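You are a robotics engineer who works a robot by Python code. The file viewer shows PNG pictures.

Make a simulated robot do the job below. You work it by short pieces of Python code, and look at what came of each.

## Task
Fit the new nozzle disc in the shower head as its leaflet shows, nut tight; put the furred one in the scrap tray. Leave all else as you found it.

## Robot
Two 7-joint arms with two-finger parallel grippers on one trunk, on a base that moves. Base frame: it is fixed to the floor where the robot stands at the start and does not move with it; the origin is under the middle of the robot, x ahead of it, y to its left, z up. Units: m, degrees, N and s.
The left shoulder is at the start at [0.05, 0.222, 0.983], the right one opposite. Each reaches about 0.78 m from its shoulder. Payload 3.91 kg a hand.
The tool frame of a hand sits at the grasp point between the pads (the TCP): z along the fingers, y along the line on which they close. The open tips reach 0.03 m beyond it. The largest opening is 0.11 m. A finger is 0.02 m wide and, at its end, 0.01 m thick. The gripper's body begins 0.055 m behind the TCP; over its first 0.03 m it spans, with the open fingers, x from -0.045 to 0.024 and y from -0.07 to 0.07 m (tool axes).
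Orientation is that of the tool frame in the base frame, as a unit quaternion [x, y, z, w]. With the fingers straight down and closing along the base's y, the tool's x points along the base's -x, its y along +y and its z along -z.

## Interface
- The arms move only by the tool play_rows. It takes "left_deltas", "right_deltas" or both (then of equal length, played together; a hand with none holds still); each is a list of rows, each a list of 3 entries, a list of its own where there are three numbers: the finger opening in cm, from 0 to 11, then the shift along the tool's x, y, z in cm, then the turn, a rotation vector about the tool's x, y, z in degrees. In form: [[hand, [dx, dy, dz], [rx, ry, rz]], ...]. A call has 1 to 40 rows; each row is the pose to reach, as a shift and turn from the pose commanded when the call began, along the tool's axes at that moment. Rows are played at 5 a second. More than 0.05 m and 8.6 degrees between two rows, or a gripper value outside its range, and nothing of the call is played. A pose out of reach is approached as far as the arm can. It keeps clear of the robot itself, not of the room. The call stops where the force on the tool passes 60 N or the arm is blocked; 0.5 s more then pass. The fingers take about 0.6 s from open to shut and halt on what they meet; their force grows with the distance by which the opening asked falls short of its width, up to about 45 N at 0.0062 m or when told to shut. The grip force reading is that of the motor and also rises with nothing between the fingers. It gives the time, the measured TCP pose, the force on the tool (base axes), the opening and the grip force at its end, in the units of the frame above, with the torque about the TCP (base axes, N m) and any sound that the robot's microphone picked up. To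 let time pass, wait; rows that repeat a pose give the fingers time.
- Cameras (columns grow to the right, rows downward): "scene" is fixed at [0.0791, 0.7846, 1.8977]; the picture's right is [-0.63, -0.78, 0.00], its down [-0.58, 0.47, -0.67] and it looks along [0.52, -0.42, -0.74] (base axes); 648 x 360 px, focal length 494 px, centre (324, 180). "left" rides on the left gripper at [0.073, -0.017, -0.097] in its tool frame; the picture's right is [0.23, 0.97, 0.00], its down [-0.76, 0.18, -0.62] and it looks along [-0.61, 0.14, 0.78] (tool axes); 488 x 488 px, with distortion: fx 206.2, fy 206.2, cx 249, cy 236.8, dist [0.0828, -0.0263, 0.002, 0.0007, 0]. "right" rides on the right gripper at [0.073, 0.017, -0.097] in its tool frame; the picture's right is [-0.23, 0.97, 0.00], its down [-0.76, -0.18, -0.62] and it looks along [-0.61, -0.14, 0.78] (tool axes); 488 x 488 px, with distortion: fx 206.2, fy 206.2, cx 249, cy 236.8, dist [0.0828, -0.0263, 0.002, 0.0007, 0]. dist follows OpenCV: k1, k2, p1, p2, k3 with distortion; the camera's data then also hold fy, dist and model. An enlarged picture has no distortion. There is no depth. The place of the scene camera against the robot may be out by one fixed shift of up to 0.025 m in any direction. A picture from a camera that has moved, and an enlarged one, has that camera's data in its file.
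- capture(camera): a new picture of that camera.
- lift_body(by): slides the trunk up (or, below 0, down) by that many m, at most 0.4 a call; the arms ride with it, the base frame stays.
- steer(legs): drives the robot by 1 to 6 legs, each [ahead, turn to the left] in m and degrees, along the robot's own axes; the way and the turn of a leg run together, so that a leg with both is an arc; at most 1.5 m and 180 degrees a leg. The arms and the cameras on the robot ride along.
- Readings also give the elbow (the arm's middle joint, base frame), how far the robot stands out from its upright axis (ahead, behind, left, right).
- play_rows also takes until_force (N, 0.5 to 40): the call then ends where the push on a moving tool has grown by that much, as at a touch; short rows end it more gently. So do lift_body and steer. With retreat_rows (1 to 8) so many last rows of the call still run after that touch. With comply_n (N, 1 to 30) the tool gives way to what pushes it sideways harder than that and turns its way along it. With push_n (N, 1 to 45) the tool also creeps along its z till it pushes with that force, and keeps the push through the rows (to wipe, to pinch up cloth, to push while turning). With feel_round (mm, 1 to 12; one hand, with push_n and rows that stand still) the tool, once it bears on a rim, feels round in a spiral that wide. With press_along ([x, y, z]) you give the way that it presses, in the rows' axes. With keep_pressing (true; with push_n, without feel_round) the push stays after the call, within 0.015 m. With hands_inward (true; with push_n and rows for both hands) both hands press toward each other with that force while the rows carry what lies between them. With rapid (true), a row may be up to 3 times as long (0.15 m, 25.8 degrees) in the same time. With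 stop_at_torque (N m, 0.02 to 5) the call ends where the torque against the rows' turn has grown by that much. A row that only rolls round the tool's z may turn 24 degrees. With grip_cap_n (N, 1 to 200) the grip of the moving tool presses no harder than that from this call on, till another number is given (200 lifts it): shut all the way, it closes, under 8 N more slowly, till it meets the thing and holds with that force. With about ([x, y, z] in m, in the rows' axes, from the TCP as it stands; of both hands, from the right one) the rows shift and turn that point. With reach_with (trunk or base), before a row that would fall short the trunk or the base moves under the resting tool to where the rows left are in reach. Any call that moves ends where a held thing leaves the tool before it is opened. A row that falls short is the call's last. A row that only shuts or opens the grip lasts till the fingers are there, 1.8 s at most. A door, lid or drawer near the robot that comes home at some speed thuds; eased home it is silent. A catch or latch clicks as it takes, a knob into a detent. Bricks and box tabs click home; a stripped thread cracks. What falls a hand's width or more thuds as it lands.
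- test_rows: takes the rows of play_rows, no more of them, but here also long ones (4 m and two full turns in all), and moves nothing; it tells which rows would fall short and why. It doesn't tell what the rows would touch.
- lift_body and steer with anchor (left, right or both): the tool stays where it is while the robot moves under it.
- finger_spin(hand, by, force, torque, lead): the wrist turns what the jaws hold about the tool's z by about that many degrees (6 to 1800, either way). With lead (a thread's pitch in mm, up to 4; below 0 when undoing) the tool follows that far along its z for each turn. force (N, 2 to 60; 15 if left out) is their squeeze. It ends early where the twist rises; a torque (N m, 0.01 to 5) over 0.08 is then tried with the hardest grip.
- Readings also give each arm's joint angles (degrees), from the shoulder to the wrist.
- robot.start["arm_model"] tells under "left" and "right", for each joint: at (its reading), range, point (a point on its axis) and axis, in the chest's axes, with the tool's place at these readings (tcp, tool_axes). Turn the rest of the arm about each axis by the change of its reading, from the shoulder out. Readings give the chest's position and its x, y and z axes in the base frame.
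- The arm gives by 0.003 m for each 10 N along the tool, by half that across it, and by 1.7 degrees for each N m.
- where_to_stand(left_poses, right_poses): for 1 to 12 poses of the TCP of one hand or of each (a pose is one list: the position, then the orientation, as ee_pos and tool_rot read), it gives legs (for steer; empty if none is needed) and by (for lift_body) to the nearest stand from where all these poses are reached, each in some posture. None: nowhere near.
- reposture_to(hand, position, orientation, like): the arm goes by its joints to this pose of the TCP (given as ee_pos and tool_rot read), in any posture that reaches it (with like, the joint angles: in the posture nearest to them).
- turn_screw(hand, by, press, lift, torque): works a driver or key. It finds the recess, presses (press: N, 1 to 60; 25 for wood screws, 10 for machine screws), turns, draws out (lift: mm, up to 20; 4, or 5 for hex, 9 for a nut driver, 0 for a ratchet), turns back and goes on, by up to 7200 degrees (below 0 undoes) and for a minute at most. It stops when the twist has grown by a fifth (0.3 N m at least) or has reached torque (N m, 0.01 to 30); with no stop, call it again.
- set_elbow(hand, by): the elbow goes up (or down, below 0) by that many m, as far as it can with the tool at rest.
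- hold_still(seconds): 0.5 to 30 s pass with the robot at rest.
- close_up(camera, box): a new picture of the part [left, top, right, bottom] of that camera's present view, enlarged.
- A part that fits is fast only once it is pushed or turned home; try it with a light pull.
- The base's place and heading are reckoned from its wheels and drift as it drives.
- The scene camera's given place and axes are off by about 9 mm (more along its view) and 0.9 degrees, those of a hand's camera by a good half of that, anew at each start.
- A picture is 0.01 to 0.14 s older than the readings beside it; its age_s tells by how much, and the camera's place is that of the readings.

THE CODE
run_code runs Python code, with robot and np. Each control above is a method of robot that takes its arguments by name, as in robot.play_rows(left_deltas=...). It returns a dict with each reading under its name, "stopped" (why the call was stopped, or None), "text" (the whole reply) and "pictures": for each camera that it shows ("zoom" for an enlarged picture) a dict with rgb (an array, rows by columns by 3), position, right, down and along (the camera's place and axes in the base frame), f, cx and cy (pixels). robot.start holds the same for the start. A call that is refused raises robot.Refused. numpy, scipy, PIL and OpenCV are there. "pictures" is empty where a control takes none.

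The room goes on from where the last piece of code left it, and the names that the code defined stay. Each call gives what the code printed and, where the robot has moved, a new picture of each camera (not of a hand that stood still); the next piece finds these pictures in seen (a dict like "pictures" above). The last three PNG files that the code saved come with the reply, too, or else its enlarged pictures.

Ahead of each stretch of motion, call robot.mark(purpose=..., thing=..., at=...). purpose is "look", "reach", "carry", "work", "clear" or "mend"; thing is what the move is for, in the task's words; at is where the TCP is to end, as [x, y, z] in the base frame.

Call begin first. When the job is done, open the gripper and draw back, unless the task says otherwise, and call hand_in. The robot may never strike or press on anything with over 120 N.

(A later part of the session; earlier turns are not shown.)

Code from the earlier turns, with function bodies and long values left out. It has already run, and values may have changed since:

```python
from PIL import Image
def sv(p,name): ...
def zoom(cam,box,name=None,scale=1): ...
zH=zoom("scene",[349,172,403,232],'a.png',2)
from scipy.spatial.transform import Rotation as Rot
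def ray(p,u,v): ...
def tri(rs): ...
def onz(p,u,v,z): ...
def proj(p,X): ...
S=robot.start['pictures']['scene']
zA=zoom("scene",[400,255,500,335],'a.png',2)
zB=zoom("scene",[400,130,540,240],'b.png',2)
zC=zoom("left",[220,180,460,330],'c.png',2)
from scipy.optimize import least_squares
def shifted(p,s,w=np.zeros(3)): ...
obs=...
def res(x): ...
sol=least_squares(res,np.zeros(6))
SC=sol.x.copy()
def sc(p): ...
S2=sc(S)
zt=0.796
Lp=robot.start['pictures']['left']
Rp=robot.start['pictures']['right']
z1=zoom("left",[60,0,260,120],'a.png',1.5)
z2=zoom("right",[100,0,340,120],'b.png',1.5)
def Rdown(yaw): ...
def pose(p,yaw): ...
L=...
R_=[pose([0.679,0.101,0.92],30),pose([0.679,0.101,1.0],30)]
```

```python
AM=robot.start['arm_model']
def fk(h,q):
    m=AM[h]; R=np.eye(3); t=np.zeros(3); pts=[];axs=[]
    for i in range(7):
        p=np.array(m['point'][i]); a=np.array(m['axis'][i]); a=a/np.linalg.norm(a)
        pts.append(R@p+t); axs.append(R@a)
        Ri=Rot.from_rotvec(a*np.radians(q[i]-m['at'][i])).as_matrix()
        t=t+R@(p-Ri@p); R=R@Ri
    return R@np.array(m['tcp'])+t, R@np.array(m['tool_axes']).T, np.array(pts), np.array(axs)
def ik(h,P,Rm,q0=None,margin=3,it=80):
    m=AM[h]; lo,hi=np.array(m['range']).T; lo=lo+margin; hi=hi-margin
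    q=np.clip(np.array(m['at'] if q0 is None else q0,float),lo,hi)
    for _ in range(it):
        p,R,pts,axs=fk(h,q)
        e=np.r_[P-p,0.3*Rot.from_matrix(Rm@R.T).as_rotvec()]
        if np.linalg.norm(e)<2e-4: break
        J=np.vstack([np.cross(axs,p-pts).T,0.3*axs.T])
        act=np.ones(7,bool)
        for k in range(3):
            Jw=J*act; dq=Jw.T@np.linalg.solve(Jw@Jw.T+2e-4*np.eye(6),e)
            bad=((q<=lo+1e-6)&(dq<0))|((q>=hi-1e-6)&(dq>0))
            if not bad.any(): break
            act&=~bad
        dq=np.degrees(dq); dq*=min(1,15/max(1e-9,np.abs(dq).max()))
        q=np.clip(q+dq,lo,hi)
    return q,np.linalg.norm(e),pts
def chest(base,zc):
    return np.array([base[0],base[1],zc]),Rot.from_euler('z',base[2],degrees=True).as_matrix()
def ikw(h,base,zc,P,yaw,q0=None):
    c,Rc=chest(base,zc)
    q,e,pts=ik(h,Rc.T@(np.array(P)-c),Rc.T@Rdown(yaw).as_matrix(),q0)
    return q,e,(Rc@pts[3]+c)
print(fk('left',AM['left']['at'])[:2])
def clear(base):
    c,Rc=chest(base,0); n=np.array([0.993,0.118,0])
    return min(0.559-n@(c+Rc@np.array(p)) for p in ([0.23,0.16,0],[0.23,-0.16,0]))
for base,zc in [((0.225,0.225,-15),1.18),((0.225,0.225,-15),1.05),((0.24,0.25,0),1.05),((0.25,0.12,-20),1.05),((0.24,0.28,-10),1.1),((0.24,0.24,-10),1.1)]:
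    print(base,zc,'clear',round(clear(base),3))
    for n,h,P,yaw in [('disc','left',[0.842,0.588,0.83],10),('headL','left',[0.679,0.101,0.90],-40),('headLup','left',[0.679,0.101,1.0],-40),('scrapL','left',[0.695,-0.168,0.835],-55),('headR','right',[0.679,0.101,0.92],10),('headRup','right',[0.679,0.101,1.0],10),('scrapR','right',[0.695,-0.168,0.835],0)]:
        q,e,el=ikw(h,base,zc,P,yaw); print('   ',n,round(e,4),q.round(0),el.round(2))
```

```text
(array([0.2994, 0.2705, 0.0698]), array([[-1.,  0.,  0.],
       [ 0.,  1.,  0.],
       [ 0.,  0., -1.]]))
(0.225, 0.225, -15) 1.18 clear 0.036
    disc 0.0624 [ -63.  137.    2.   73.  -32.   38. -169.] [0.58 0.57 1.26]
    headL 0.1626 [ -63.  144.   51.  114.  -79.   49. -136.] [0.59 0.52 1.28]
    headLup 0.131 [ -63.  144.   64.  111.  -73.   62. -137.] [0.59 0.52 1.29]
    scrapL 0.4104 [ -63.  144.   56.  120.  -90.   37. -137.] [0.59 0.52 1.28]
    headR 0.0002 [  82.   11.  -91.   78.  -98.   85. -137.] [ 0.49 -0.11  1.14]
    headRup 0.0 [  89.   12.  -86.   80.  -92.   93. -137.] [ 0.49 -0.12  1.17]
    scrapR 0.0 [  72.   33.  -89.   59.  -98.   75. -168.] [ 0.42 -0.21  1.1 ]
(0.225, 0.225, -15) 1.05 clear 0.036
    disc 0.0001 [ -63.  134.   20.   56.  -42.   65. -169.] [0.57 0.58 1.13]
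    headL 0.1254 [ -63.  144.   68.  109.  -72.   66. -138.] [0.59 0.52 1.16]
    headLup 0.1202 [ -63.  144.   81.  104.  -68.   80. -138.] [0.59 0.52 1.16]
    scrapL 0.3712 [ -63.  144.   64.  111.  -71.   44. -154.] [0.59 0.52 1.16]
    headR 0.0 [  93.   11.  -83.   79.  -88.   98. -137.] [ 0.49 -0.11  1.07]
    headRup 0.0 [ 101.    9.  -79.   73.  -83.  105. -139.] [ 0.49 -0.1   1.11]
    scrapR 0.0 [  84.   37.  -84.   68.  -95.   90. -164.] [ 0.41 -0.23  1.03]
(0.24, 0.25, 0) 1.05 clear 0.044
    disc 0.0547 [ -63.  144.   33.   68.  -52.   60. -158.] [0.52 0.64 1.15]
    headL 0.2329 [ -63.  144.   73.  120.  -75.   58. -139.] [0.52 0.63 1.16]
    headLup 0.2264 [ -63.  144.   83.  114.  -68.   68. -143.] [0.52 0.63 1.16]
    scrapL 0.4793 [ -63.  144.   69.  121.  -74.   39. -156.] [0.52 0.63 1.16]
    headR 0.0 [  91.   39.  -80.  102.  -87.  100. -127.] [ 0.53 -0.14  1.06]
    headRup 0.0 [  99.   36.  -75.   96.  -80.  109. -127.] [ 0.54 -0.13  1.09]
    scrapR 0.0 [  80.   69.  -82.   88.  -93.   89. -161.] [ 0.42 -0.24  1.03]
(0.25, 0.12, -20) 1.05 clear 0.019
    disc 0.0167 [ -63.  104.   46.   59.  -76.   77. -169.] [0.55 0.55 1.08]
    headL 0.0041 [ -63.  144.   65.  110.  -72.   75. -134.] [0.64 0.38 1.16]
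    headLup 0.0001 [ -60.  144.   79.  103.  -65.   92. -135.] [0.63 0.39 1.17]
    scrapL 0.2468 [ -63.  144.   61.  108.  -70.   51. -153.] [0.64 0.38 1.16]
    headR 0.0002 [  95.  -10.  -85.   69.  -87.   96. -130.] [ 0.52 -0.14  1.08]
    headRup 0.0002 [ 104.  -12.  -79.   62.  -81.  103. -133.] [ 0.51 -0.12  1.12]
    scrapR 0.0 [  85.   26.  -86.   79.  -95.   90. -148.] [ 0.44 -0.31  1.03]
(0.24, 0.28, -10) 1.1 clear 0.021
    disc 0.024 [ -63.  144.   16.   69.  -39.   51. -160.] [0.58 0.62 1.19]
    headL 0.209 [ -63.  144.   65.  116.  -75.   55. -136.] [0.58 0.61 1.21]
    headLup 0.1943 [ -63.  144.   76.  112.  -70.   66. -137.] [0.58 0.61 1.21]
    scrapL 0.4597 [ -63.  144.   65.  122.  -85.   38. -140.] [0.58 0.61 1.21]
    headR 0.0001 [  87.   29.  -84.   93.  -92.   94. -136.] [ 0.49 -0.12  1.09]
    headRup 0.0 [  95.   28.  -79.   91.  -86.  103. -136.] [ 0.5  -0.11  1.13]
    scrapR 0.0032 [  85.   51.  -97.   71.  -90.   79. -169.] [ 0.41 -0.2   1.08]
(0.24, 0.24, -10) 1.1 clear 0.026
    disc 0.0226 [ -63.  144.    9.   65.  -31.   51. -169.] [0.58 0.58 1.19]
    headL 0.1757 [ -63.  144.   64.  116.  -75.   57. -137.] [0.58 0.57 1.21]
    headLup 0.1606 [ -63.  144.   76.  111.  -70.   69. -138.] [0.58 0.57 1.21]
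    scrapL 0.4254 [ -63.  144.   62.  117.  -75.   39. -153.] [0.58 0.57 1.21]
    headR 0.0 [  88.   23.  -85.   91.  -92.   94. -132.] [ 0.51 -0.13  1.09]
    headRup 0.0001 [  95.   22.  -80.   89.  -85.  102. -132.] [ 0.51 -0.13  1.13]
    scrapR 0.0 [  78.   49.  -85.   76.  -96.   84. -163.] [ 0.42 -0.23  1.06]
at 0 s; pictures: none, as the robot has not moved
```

```python
print(tri([ray(z1,228/1.5,131/1.5),ray(z2,292/1.5,118/1.5)]), tri([ray(z1,465/1.5,207/1.5),ray(z2,480/1.5,54/1.5)]))
print(onz(z1,578/1.5,240/1.5,0.4),onz(z2,195/1.5,153/1.5,0.4))
QN=np.array(AM['right']['at'])
print(fk('left',QN)[:2])
for base,zc in [((0.225,0.225,-15),1.18),((0.225,0.225,-15),1.05),((0.22,0.28,-15),1.05),((0.22,0.30,-10),1.05),((0.22,0.14,-25),1.05),((0.22,0.14,-30),1.05)]:
    print(base,zc,'clear',round(clear(base),3))
    for n,h,P,yaw in [('disc','left',[0.842,0.588,0.83],10),('headL','left',[0.679,0.101,0.90],-40),('headLup','left',[0.679,0.101,1.0],-40),('scrapL','left',[0.695,-0.168,0.835],-55),('headR','right',[0.679,0.101,0.92],10),('headRup','right',[0.679,0.101,1.0],10),('scrapR','right',[0.695,-0.168,0.835],0)]:
        q,e,el=ikw(h,base,zc,P,yaw,QN); print('   ',n,round(e,4),q.round(0),el.round(2))
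```

```text
(array([ 0.2081, -0.0859,  0.3534]), [0.0045550602871601165, 0.004555060287160155]) (array([0.2085, 0.0767, 0.3447]), [0.002741870706525117, 0.0027418707065251496])
[0.2067 0.1667 0.4   ] [ 0.2205 -0.1613  0.4   ]
(array([ 0.4032, -0.0093,  0.0484]), array([[-1.    , -0.0006,  0.0003],
       [-0.0006,  1.    , -0.0012],
       [-0.0003, -0.0012, -1.    ]]))
(0.225, 0.225, -15) 1.18 clear 0.036
    disc 0.0 [  69.   52.  -87.   43.  -89.   72. -165.] [0.57 0.59 1.11]
    headL 0.0 [  80.   10.  -93.   76.  -99.   83. -138.] [0.62 0.38 1.13]
    headLup 0.0 [  89.   11.  -86.   79.  -92.   93. -137.] [0.63 0.38 1.17]
    scrapL 0.1377 [  74.  -20.  -95.   34. -101.   67. -158.] [0.55 0.24 1.08]
    headR 0.0002 [  82.   11.  -91.   78.  -98.   85. -137.] [ 0.49 -0.11  1.14]
    headRup 0.0 [  89.   12.  -86.   80.  -92.   93. -137.] [ 0.49 -0.12  1.17]
    scrapR 0.0 [  72.   33.  -89.   59.  -98.   75. -168.] [ 0.42 -0.21  1.1 ]
(0.225, 0.225, -15) 1.05 clear 0.036
    disc 0.0002 [  82.   60.  -83.   56.  -93.   88. -159.] [0.56 0.62 1.03]
    headL 0.0 [  92.   10.  -85.   79.  -90.   96. -137.] [0.63 0.38 1.06]
    headLup 0.0 [ 101.    8.  -79.   72.  -83.  105. -139.] [0.62 0.37 1.11]
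    scrapL 0.121 [  85.  -20.  -88.   39.  -96.   78. -158.] [0.56 0.24 1.05]
    headR 0.0 [  93.   11.  -83.   79.  -88.   98. -137.] [ 0.49 -0.11  1.07]
    headRup 0.0 [ 101.    9.  -79.   73.  -83.  105. -139.] [ 0.49 -0.1   1.11]
    scrapR 0.0 [  84.   37.  -84.   68.  -95.   90. -164.] [ 0.41 -0.23  1.03]
(0.22, 0.28, -15) 1.05 clear 0.035
    disc 0.0 [  83.   56.  -84.   60.  -94.   88. -151.] [0.56 0.66 1.03]
    headL 0.0001 [  93.   -1.  -86.   63.  -90.   95. -141.] [0.61 0.38 1.06]
    headLup 0.0001 [ 103.   -4.  -80.   55.  -84.  104. -144.] [0.59 0.37 1.12]
    scrapL 0.1754 [  89.  -20.  -99.   38.  -85.   70. -154.] [0.56 0.29 1.02]
    headR 0.0 [  93.   18.  -83.   80.  -89.   99. -143.] [ 0.47 -0.09  1.07]
    headRup 0.0 [ 100.   16.  -78.   74.  -84.  106. -145.] [ 0.47 -0.08  1.11]
    scrapR 0.0188 [  92.   40. -100.   64.  -86.   83. -169.] [ 0.4  -0.18  1.03]
(0.22, 0.3, -10) 1.05 clear 0.039
    disc 0.0001 [  84.   45.  -84.   54.  -94.   89. -151.] [0.56 0.66 1.03]
    headL 0.0 [  93.  -15.  -86.   47.  -89.   94. -149.] [0.57 0.37 1.07]
    headLup 0.0001 [ 105.  -19.  -81.   36.  -85.  103. -154.] [0.55 0.35 1.12]
    scrapL 0.2228 [  82.  -20.  -80.   44. -108.   74. -152.] [0.56 0.34 1.04]
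    headR 0.0 [  92.   29.  -81.   87.  -89.  100. -142.] [ 0.48 -0.1   1.06]
    headRup 0.0 [ 100.   26.  -77.   81.  -84.  108. -143.] [ 0.48 -0.09  1.1 ]
    scrapR 0.0217 [  86.   50.  -88.   68.  -94.   87. -169.] [ 0.4  -0.18  1.06]
(0.22, 0.14, -25) 1.05 clear 0.044
    disc 0.0151 [  81.   80.  -86.   55.  -90.   85. -169.] [0.55 0.55 1.04]
    headL 0.0001 [  89.   41.  -81.  105.  -89.   98. -132.] [0.65 0.39 1.05]
    headLup 0.0 [  98.   38.  -74.   99.  -80.  109. -132.] [0.65 0.37 1.09]
    scrapL 0.0085 [  87.  -20.  -90.   21.  -92.   87. -169.] [0.56 0.1  1.04]
    headR 0.0001 [  96.  -19.  -85.   53.  -87.   96. -143.] [ 0.47 -0.09  1.08]
    headRup 0.0036 [ 110.  -20.  -90.   47.  -71.   97. -147.] [ 0.45 -0.08  1.14]
    scrapR 0.0002 [  86.   13.  -87.   58.  -95.   89. -160.] [ 0.42 -0.25  1.03]
(0.22, 0.14, -30) 1.05 clear 0.044
    disc 0.016 [  65.   89.  -71.   58.  -89.   84. -169.] [0.55 0.55 1.04]
    headL 0.0 [  88.   49.  -80.  110.  -88.   99. -129.] [0.66 0.39 1.05]
    headLup 0.0001 [  98.   46.  -73.  104.  -79.  110. -129.] [0.66 0.37 1.09]
    scrapL 0.0001 [  87.  -10.  -89.   32.  -93.   88. -163.] [0.59 0.1  1.03]
    headR 0.0278 [ 103.  -20.  -96.   54.  -74.   87. -144.] [ 0.45 -0.11  1.08]
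    headRup 0.0335 [ 114.  -20.  -96.   50.  -64.   91. -147.] [ 0.44 -0.1   1.13]
    scrapR 0.0 [  86.    3.  -88.   48.  -94.   89. -165.] [ 0.41 -0.22  1.03]
at 0 s; pictures: none, as the robot has not moved
```

```python
def endpose(legs,s=(0.0023,-0.001,-0.1)):
    x,y,th=s; th=np.radians(th)
    for d,a in legs:
        a=np.radians(a); ch=d*(np.sinc(a/2/np.pi))
        x+=ch*np.cos(th+a/2); y+=ch*np.sin(th+a/2); th+=a
    return np.array([x,y,np.degrees(th)])
f=lambda v:[[0.05,v[0]],[v[1],0],[0.06,-15-v[0]]]
v=least_squares(lambda v:(endpose(f(v))-[0.235,0.185,-15])[:2],[45,0.2]).x
legs=[[float(a),float(b)] for a,b in f(v)]; print(legs,endpose(legs))
for n,h,P,yaw in [('disc','left',[0.842,0.588,0.83],10),('discup','left',[0.842,0.588,0.93],10),('headL','left',[0.679,0.101,0.90],-30),('headR','right',[0.679,0.101,0.92],-15),('headRup','right',[0.679,0.101,1.0],-15),('scrapR','right',[0.695,-0.168,0.835],-15)]:
    q,e,el=ikw(h,(0.235,0.185,-15),1.08,P,yaw,QN); print('   ',n,round(e,4),q.round(0),el.round(2))
robot.mark(purpose="reach",thing="nut of the shower head",at=[0.63,0.09,1.13])
r=robot.lift_body(by=0.10); print(r['text'])
r=robot.steer(legs=legs); print(r['text'])
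```

```text
[[0.05, 48.360465819301986], [0.20093981585885898, 0.0], [0.06, -63.360465819301986]] [  0.235   0.185 -15.1  ]
    disc 0.0002 [  79.   62.  -84.   52.  -92.   84. -165.] [0.55 0.59 1.05]
    discup 0.0 [  90.   63.  -80.   53.  -96.   98. -165.] [0.56 0.59 1.08]
    headL 0.0 [  88.   19.  -86.   90.  -91.   93. -124.] [0.64 0.39 1.07]
    headR 0.0002 [  92.    6.  -87.   79.  -88.   93. -107.] [ 0.51 -0.13  1.09]
    headRup 0.0 [ 100.    5.  -82.   75.  -82.  101. -108.] [ 0.51 -0.12  1.13]
    scrapR 0.0001 [  82.   37.  -87.   75.  -96.   87. -142.] [ 0.42 -0.26  1.04]
time_s: 1.8
left_ee_pos: [0.2999, 0.2707, 1.1516]
left_tool_rot: [-0.001, 1.0, 0.0, 0.0]
left_ft_force: [0.1, -0.1, 0.3]
left_moment: [-0.02, 0.02, 0.02]
left_grip_width: 0.1105
left_grasp_force: 0.0
left_joint angles: [-3.8, 129.2, 38.3, 111.3, -41.1, 99.8, -139.0]
left_elbow: [0.0774, 0.4479, 1.277]
right_ee_pos: [0.4029, 0.0089, 1.131]
right_tool_rot: [0.002, 1.0, 0.001, 0.0]
right_ft_force: [-0.5, -0.7, -0.9]
right_moment: [0.02, 0.01, 0.0]
right_grip_width: 0.11
right_grasp_force: 0.1
right_joint angles: [112.5, 7.4, -73.2, 76.4, -71.2, 113.1, -103.6]
right_elbow: [0.3199, -0.2405, 1.1993]
trunk travel left (down, up): [-0.325, 0.157]
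robot x, y, heading: [0.0023, -0.001, -0.1]
stands out: [0.448, 0.293, 0.52, 0.308]
chest position: [0.0003, 0.0009, 1.0819]
chest axes: [[1.0, 0.0, -0.0001], [0.0, 1.0, 0.0], [0.0001, 0.0, 1.0]]
time_s: 8.5
left_ee_pos: [0.6032, 0.3608, 1.1523]
left_tool_rot: [0.143, 0.99, 0.0, 0.0]
left_ft_force: [0.3, 0.3, 0.2]
left_moment: [0.03, -0.03, 0.02]
left_grip_width: 0.1105
left_grasp_force: 0.0
left_joint angles: [-3.8, 129.3, 38.4, 111.1, -41.0, 99.9, -139.0]
left_elbow: [0.4407, 0.5887, 1.2784]
right_ee_pos: [0.629, 0.0803, 1.1311]
right_tool_rot: [0.143, 0.99, 0.001, 0.001]
right_ft_force: [1.3, -1.5, -0.6]
right_moment: [0.0, 0.04, 0.01]
right_grip_width: 0.11
right_grasp_force: 0.1
right_joint angles: [112.5, 7.3, -73.2, 76.4, -71.2, 113.1, -103.6]
right_elbow: [0.4821, -0.1345, 1.2048]
trunk travel left (down, up): [-0.324, 0.158]
robot x, y, heading: [0.2409, 0.185, -16.4]
stands out: [0.448, 0.293, 0.519, 0.308]
chest position: [0.2408, 0.187, 1.0823]
chest axes: [[0.9593, -0.2825, 0.0], [0.2825, 0.9593, -0.0001], [0.0001, 0.0001, 1.0]]
at 8 s; pictures: scene, right, left
```

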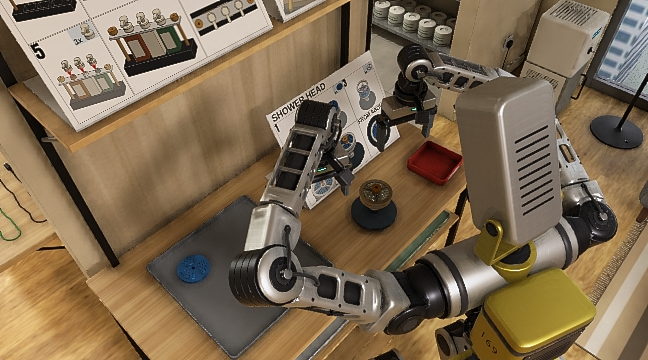

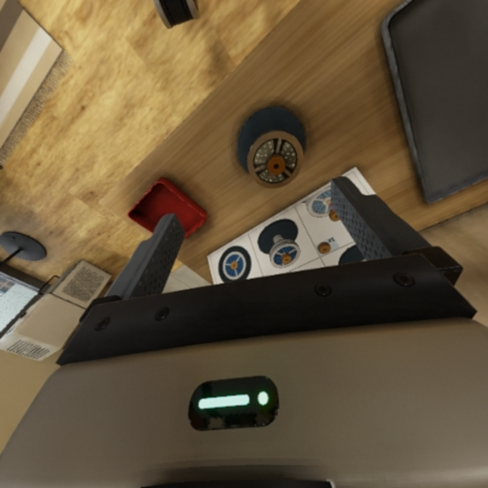

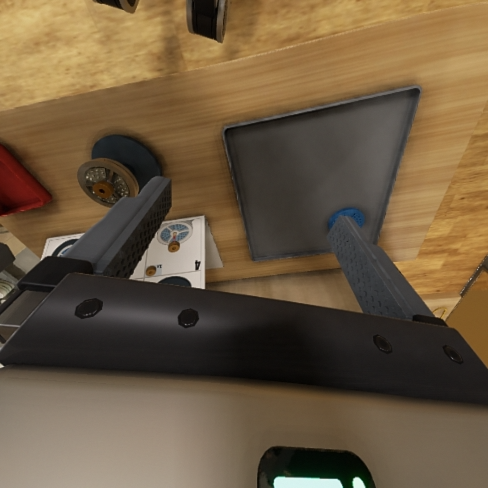

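```python
cur=r
zR1=zoom("right",[232,104,318,190],'a.png',2)
zL1=zoom("left",[70,128,166,224],'b.png',2)
zL2=zoom("left",[310,185,390,265],'c.png',2)
```

```text
at 8 s; pictures: a.png, b.png, c.png
```

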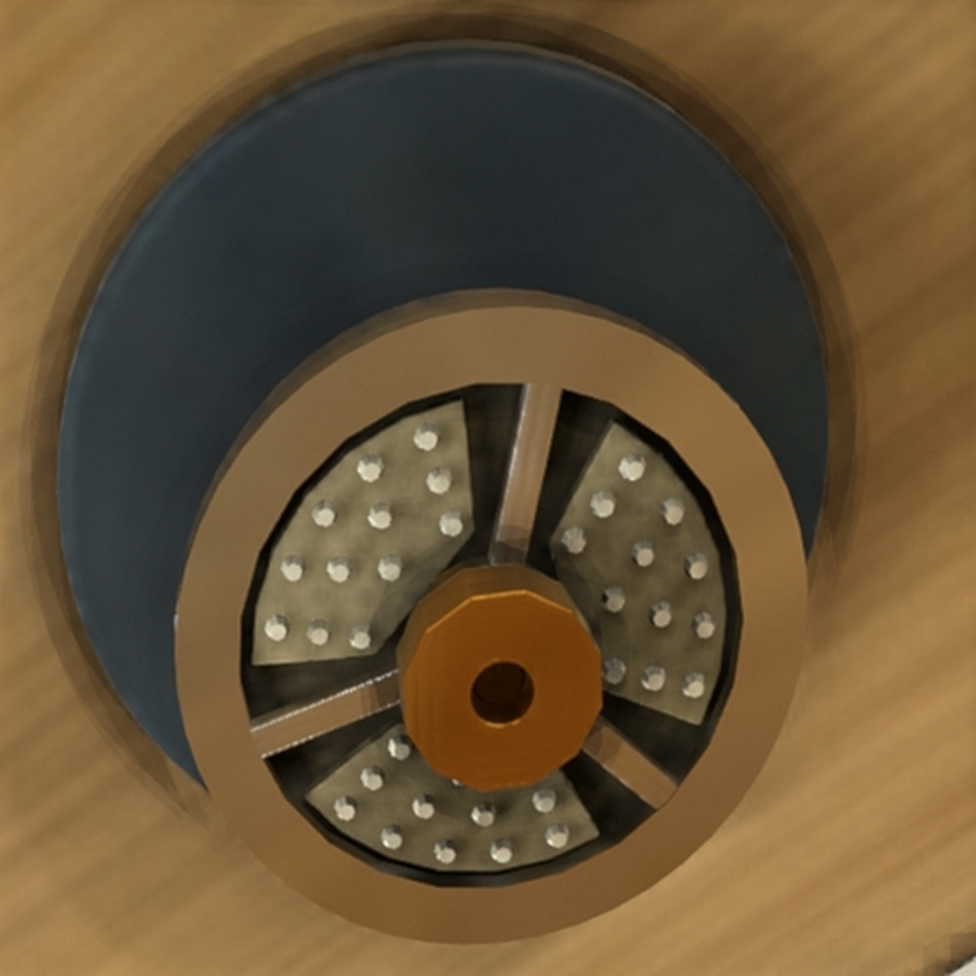

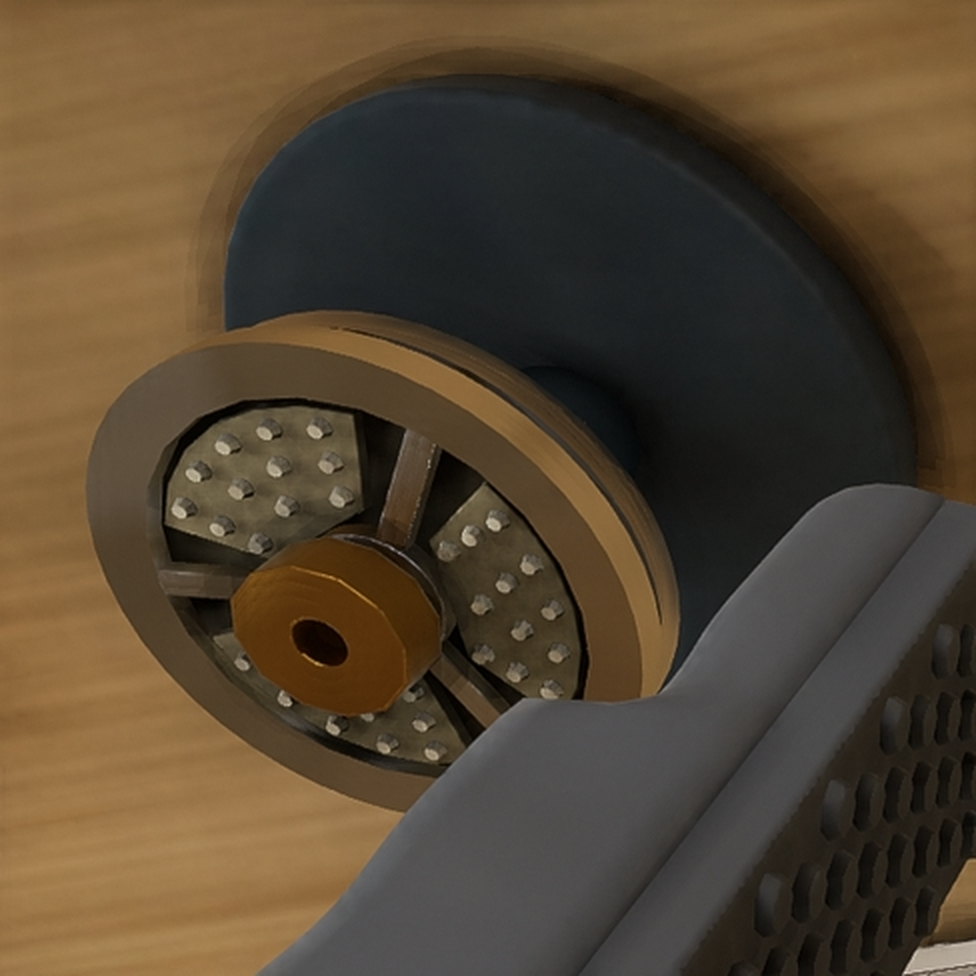

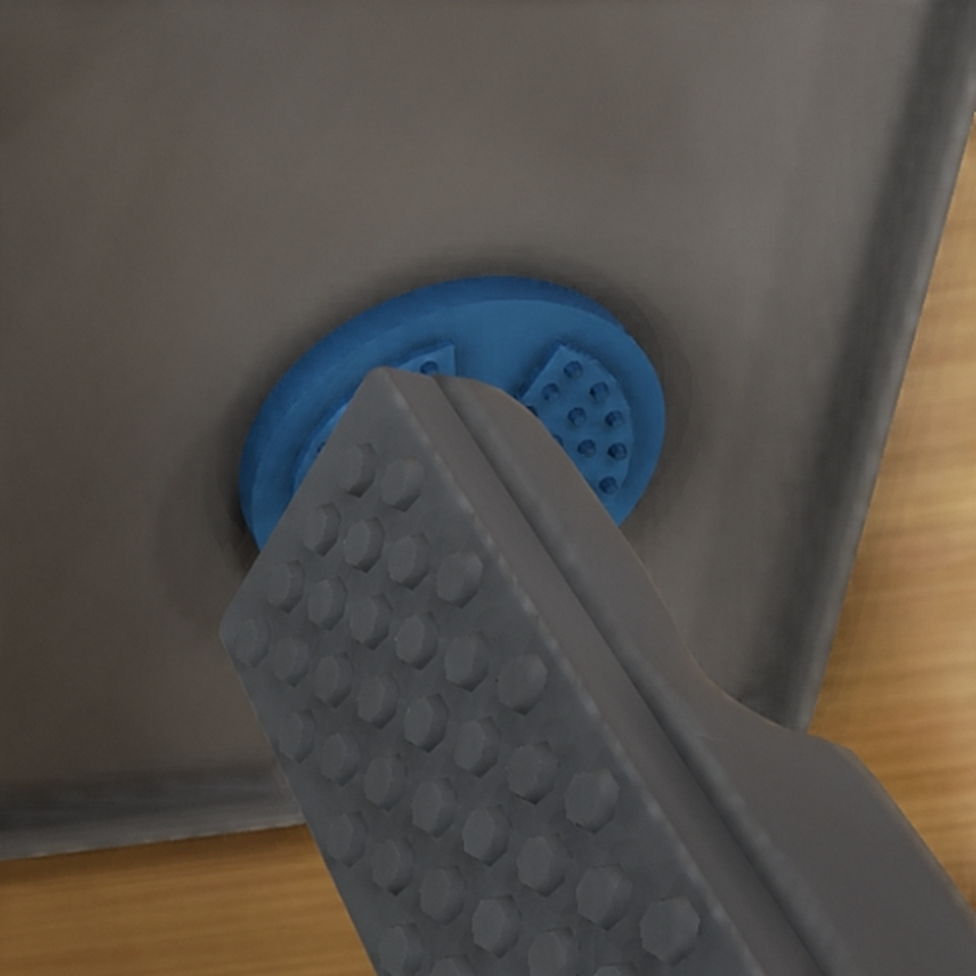

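```python
def R2(p,u,v,s=2): return ray(p,(u+0.5)/s-0.5,(v+0.5)/s-0.5)
def Z2(p,u,v,z,s=2): return onz(p,(u+0.5)/s-0.5,(v+0.5)/s-0.5,z)
N,e=tri([R2(zR1,502,692),R2(zL1,320,642)]); print('nut',N,e)
for n,a,b in [('pad corner',(462,402),(354,412)),('pad corner2',(613,422),(484,484)),('pad c3',(253,664),(165,526)),('spoke',(543,386),(422,436)),('nub',(426,436),(319,428))]:
    print(n,tri([R2(zR1,*a),R2(zL1,*b)]))
def fitc(P):
    P=np.array(P)[:,:2]; A=np.c_[2*P,np.ones(len(P))]; s=np.linalg.lstsq(A,(P**2).sum(1),rcond=None)[0]
    rr=np.sqrt(s[2]+s[0]**2+s[1]**2); return s[:2],rr,np.std(np.linalg.norm(P-s[:2],axis=1))
ringR=[(500,307),(176,650),(470,944),(807,610),(700,372),(260,860),(720,850),(280,400)]
ringL=[(87,485),(230,343),(130,385),(400,385),(560,510),(643,670),(400,808),(200,700)]
for z in (0.885,0.89,0.895,0.9):
    print(z,fitc([Z2(zR1,*p,z) for p in ringR]),fitc([Z2(zL1,*p,z) for p in ringL]))
print('nut r',fitc([Z2(zR1,*p,N[2]) for p in [(403,700),(428,630),(470,597),(520,590),(568,606),(600,650),(600,705),(578,755),(535,785),(480,790),(432,770)]]))
print('hole r',fitc([Z2(zR1,*p,N[2]) for p in [(471,694),(503,661),(534,690),(500,725)]]))
```

```text
nut [0.6834 0.098  0.9084] [0.0016738226063074243, 0.0016738226063077544]
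pad corner (array([0.6521, 0.1085, 0.8875]), [0.00251877121554474, 0.0025187712155450024])
pad corner2 (array([0.6652, 0.1252, 0.8876]), [0.001819364110342447, 0.0018193641103424047])
pad c3 (array([0.6686, 0.0678, 0.8906]), [0.0020623649171826347, 0.0020623649171826017])
spoke (array([0.656 , 0.1188, 0.8884]), [0.0019537989888325892, 0.0019537989888324067])
nub (array([0.6535, 0.1025, 0.8894]), [0.0021494901206007507, 0.0021494901206009025])
0.885 (array([0.6883, 0.0978]), np.float64(0.04574057081307048), np.float64(0.0007834290433474217)) (array([0.6842, 0.0931]), np.float64(0.045770875837853595), np.float64(0.0009359751957459))
0.89 (array([0.6865, 0.0981]), np.float64(0.045072630234612505), np.float64(0.0007719887827844885)) (array([0.682 , 0.0968]), np.float64(0.04514370571127243), np.float64(0.0009231501039982636))
0.895 (array([0.6847, 0.0984]), np.float64(0.04440468965614916), np.float64(0.0007605485222216087)) (array([0.6799, 0.1006]), np.float64(0.0445165355847003), np.float64(0.0009103250122505477))
0.9 (array([0.6829, 0.0987]), np.float64(0.043736749077687744), np.float64(0.0007491082616587058)) (array([0.6778, 0.1043]), np.float64(0.043889365458112624), np.float64(0.0008974999205028986))
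nut r (array([0.6854, 0.0982]), np.float64(0.013802992125666345), np.float64(0.0001745933006865818))
hole r (array([0.6853, 0.0981]), np.float64(0.004322040294861464), np.float64(5.555415528637248e-05))
at 8 s; pictures: none, as the robot has not moved
```

```python
from scipy.spatial.transform import Slerp
from scipy.interpolate import PchipInterpolator
def P_(h): return np.array(cur[h+'_ee_pos'],float)
def R_(h): return Rot.from_quat(cur[h+'_tool_rot'])
def yaw_(h):
    x=R_(h).as_matrix()[:,0]; return np.degrees(np.arctan2(-x[1],-x[0]))
GR={'left':11.0,'right':11.0}
def path(h,wps,n=None,vmax=0.035,wmax=7.0,minrows=2):
    """wps: list of (pos, Rot or yaw, grip cm); smooth path through them, eased at both ends"""
    p0,R0=P_(h),R_(h)
    Ps=[p0]+[np.array(w[0],float) for w in wps]
    Rs=[R0]+[w[1] if isinstance(w[1],Rot) else Rdown(w[1]) for w in wps]
    Gs=[GR[h]]+[w[2] for w in wps]
    d=[max(np.linalg.norm(Ps[i+1]-Ps[i])/vmax,np.degrees((Rs[i].inv()*Rs[i+1]).magnitude())/wmax,0.5) for i in range(len(wps))]
    s=np.r_[0,np.cumsum(d)]
    fp=PchipInterpolator(s,np.array(Ps)); sl=Slerp(s,Rot.concatenate(Rs))
    m=n or max(minrows,int(np.ceil(s[-1]*1.25)))
    while True:
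        u=np.arange(1,m+1)/m; u=0.55*u+0.45*(3*u**2-2*u**3); t=np.clip(u*s[-1],0,s[-1])
        P=fp(t); R=sl(t); G=np.interp(t,s,Gs)
        dp=np.linalg.norm(np.diff(np.vstack([p0,P]),axis=0),axis=1).max()
        dr=max(np.degrees(((R0 if i==0 else R[i-1]).inv()*R[i]).magnitude()) for i in range(m))
        if (dp<0.048 and dr<8.4) or n: break
        m+=1
    return [[float(G[i]),[float(x) for x in R0.inv().apply(P[i]-p0)*100],[float(x) for x in (R0.inv()*R[i]).as_rotvec(degrees=True)]] for i in range(m)]
def show(r,hs=('left','right')):
    print('t',r['time_s'],'stopped:',r['stopped'])
    for h in hs:
        Rm=Rot.from_quat(r[h+'_tool_rot']).as_matrix()
        print(h,np.array(r[h+'_ee_pos']),'yaw %.1f'%np.degrees(np.arctan2(-Rm[1,0],-Rm[0,0])),'z',Rm[:,2].round(3),'F',r[h+'_ft_force'],'M',r[h+'_moment'],'w',r[h+'_grip_width'],'gf',r[h+'_grasp_force'],'q',r[h+'_joint angles'])
    known=('time_s','left_','right_','trunk travel','robot x','stands out','chest ')
    for l in r['text'].split('\n'):
        if not l.startswith(known): print('  |',l)
def play(left=None,right=None,**k):
    global cur
    a={}
    if left is not None: a['left_deltas']=left
    if right is not None: a['right_deltas']=right
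    r=robot.play_rows(**a,**k); cur=r
    if left is not None: GR['left']=left[-1][0]
    if right is not None: GR['right']=right[-1][0]
    show(r,[h for h,x in (('left',left),('right',right)) if x is not None]); return r
tgt=[0.684,0.098,0.965]
rows=path('right',[([0.678,0.096,1.03],-45,6),(tgt,-55,4.4)])
print(len(rows),robot.test_rows(right_deltas=rows)['text'])
robot.mark(purpose="reach",thing="nut of the shower head",at=tgt)
r=play(right=rows)
zR2=zoom("right",[170,120,330,280],'a.png',2)
```

```text
8 every row is in reach
t 10.4 stopped: None
right [0.6841 0.099  0.9639] yaw -54.9 z [-0.005  0.003 -1.   ] F [1.0, 0.8, 0.0] M [0.03, -0.01, 0.01] w 0.044 gf 0.1 q [105.6, 4.0, -97.5, 75.9, -73.0, 88.0, -71.0]
  | right joints allow a turn about the tool's z of: [270.0, -100.0]
at 10 s; pictures: scene, right, a.png
```

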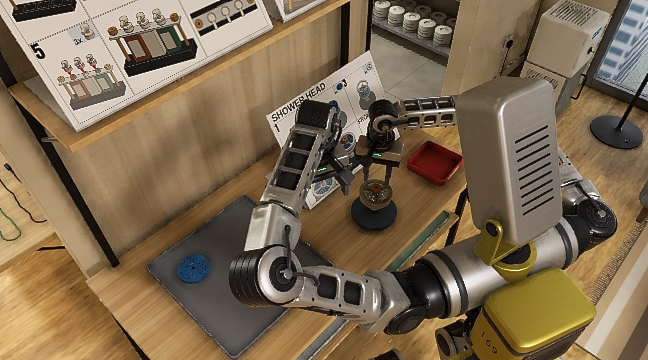

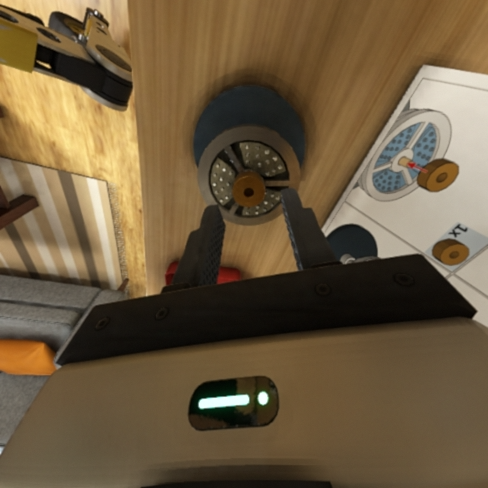

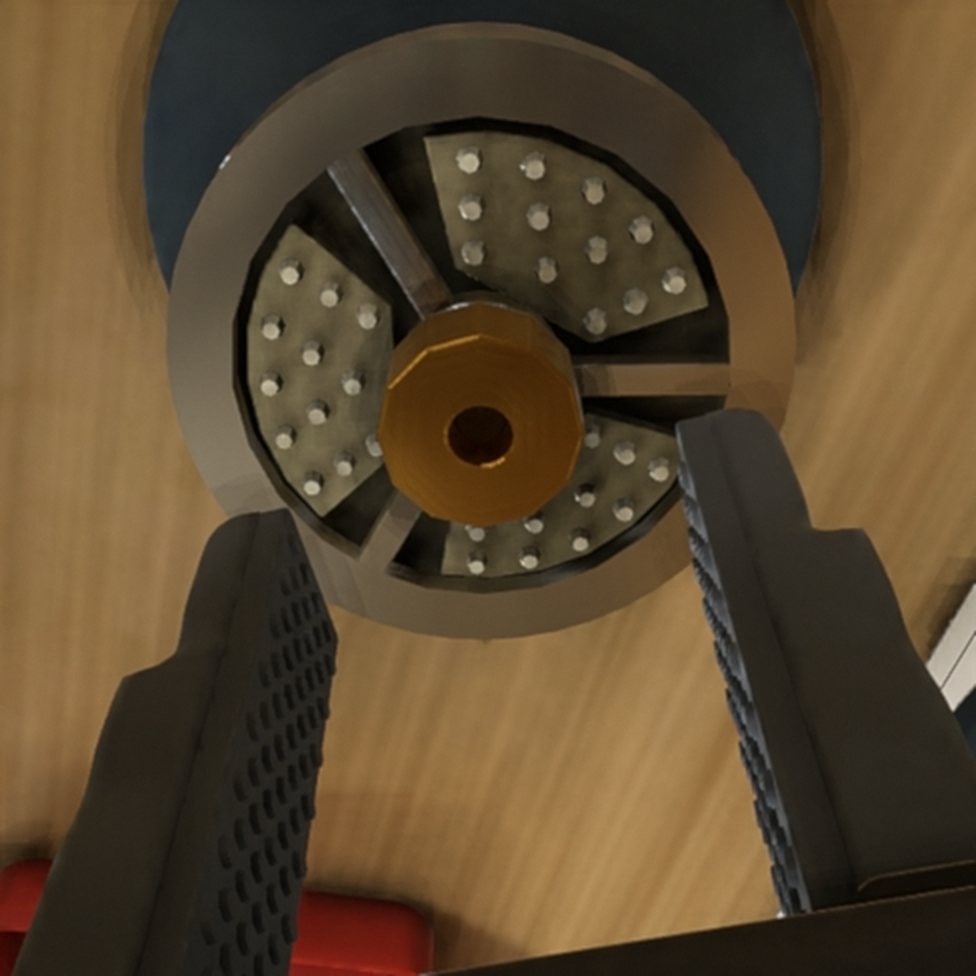

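```python
def T2W(h,v): return P_(h)+R_(h).apply(v)
for sy in (-1,1):
    for sx in (1,-1):
        print(sy,sx,(proj(zR2,T2W('right',[sx*0.01,sy*0.022,0.03]))+0.5)*2)
print('nut right-right',tri([R2(zR1,502,692),R2(zR2,480,436)]),'right-left',tri([R2(zL1,320,642),R2(zR2,480,436)]))
for n,a,b in [('pad corner',(462,402),(297,224)),('pad corner2',(613,422),(425,137)),('pad c3',(253,664),(323,517)),('pad c4',(701,724),(708,306)),('nub',(426,436),(290,272)),('nub',(693,686),(674,281))]:
    print(n,tri([R2(zR1,*a),R2(zR2,*b)]))
zL3=zoom("left",[50,160,150,260],'b.png',2)
zS3=zoom("scene",[345,160,410,225],'c.png',2)
zR2b=zoom("right",[190,170,310,260],'a.png',2)
```

```text
-1 1 [[255.4998 488.9651]]
-1 -1 [[310.0633 631.093 ]]
1 1 [[643.4913 407.991 ]]
1 -1 [[668.7995 562.6827]]
nut right-right (array([0.6858, 0.098 , 0.9073]), [0.00017740430603472313, 0.00017740430603469066]) right-left (array([0.6858, 0.094 , 0.9013]), [0.0015928982971905171, 0.0015928982971904224])
pad corner (array([0.6549, 0.1086, 0.8879]), [0.0002908877278992307, 0.0002908877278991305])
pad corner2 (array([0.667 , 0.1253, 0.8882]), [0.00013773000050969783, 0.00013773000050981617])
pad c3 (array([0.6716, 0.0675, 0.8885]), [0.0002471520618162641, 0.00024715206181657074])
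pad c4 (array([0.7104, 0.1201, 0.8906]), [5.1835158292569876e-05, 5.183515829241585e-05])
nub (array([0.6559, 0.1026, 0.8894]), [0.00025129331736861406, 0.0002512933173686428])
nub (array([0.7047, 0.1212, 0.8902]), [6.337439292376752e-05, 6.337439292366059e-05])
at 10 s; pictures: b.png, c.png, a.png
```

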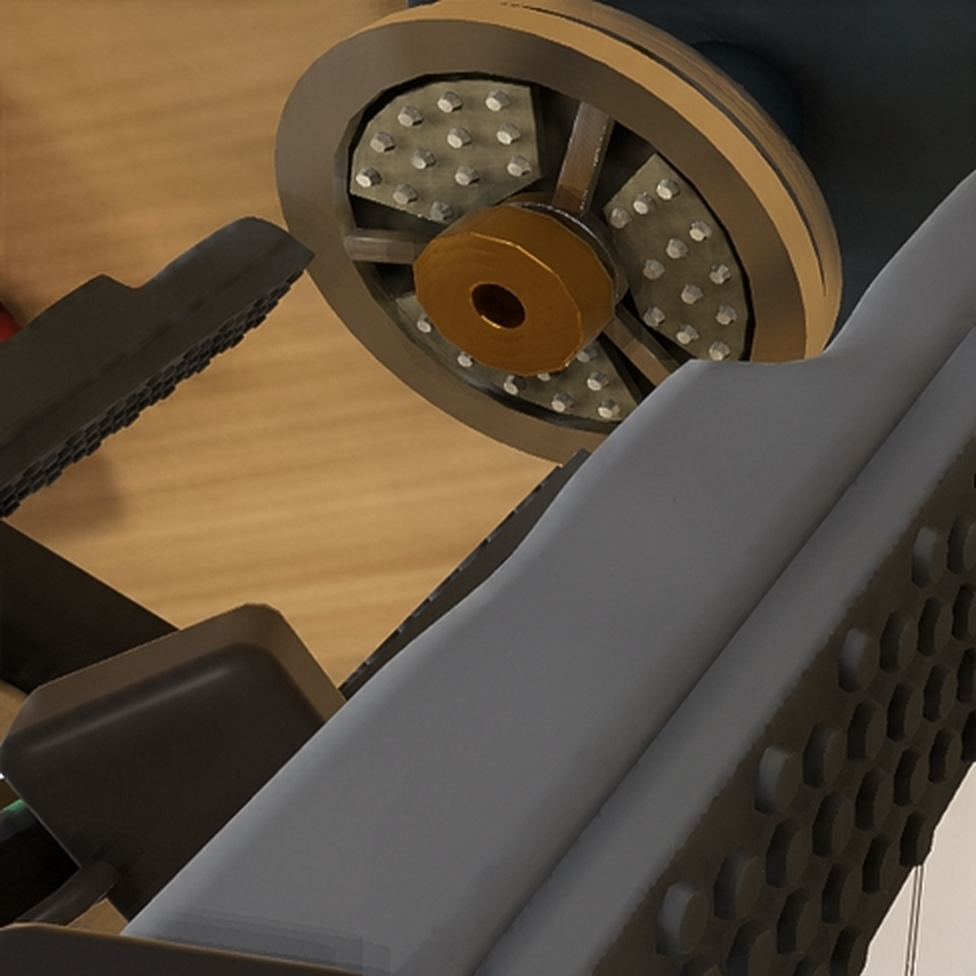

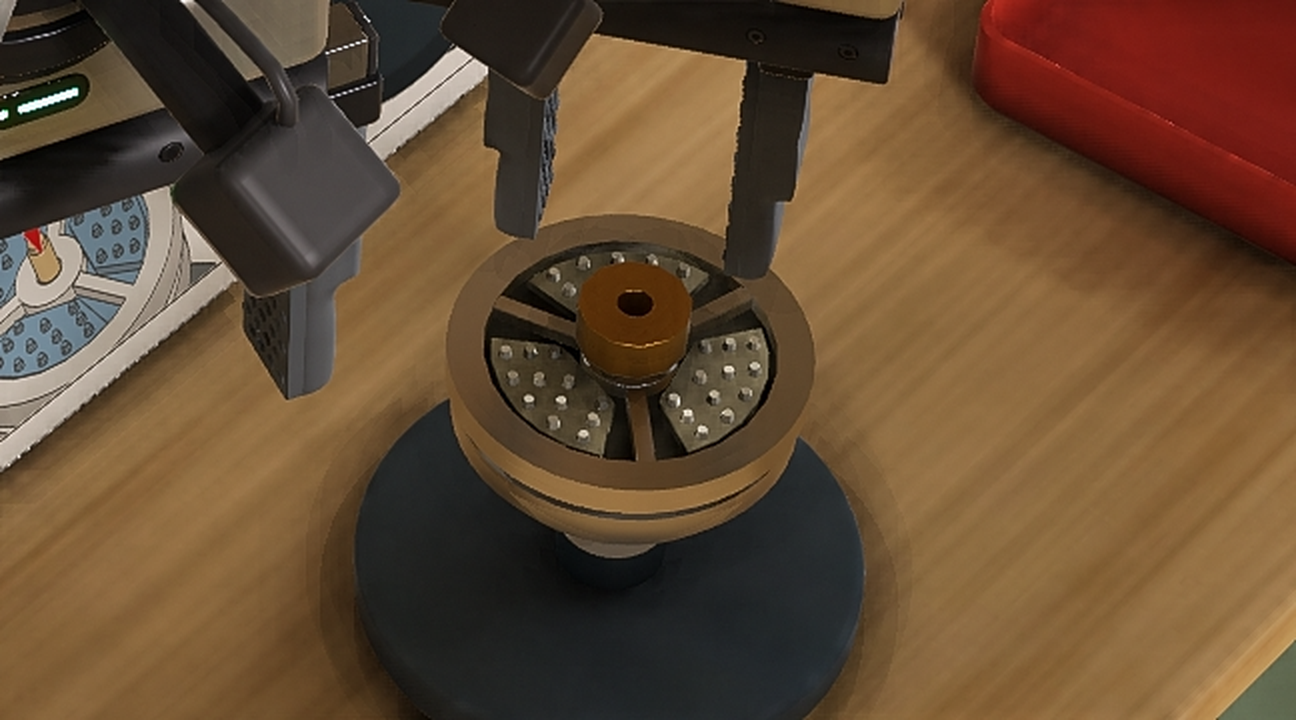

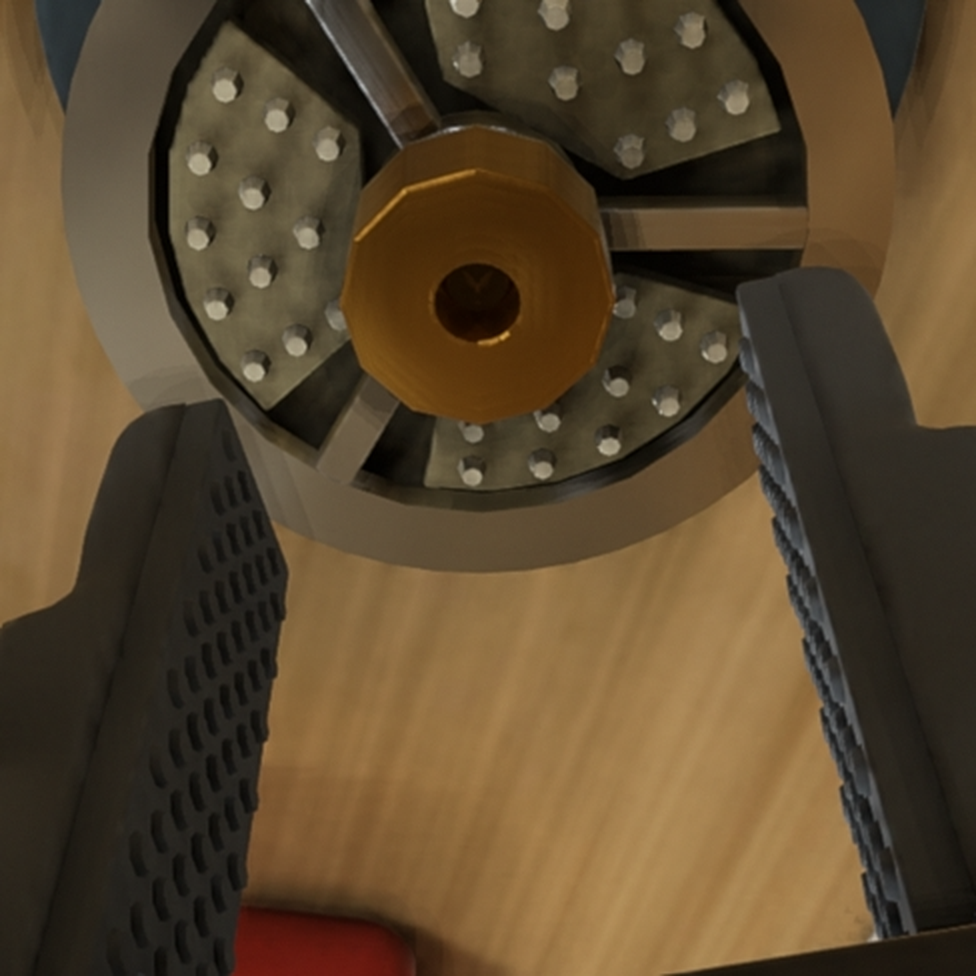

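```python
zL4=zoom("left",[130,160,210,240],'b.png',2)
im=Image.fromarray(robot.start['pictures']['right']['rgb'])
a=im.crop((145,195,205,255)).resize((600,600),Image.BICUBIC); b=im.crop((315,165,375,225)).resize((600,600),Image.BICUBIC)
o=Image.new('RGB',(1200,600)); o.paste(a,(0,0)); o.paste(b,(600,0)); o.save('a.png')
```

```text
at 10 s; pictures: b.png, a.png
```

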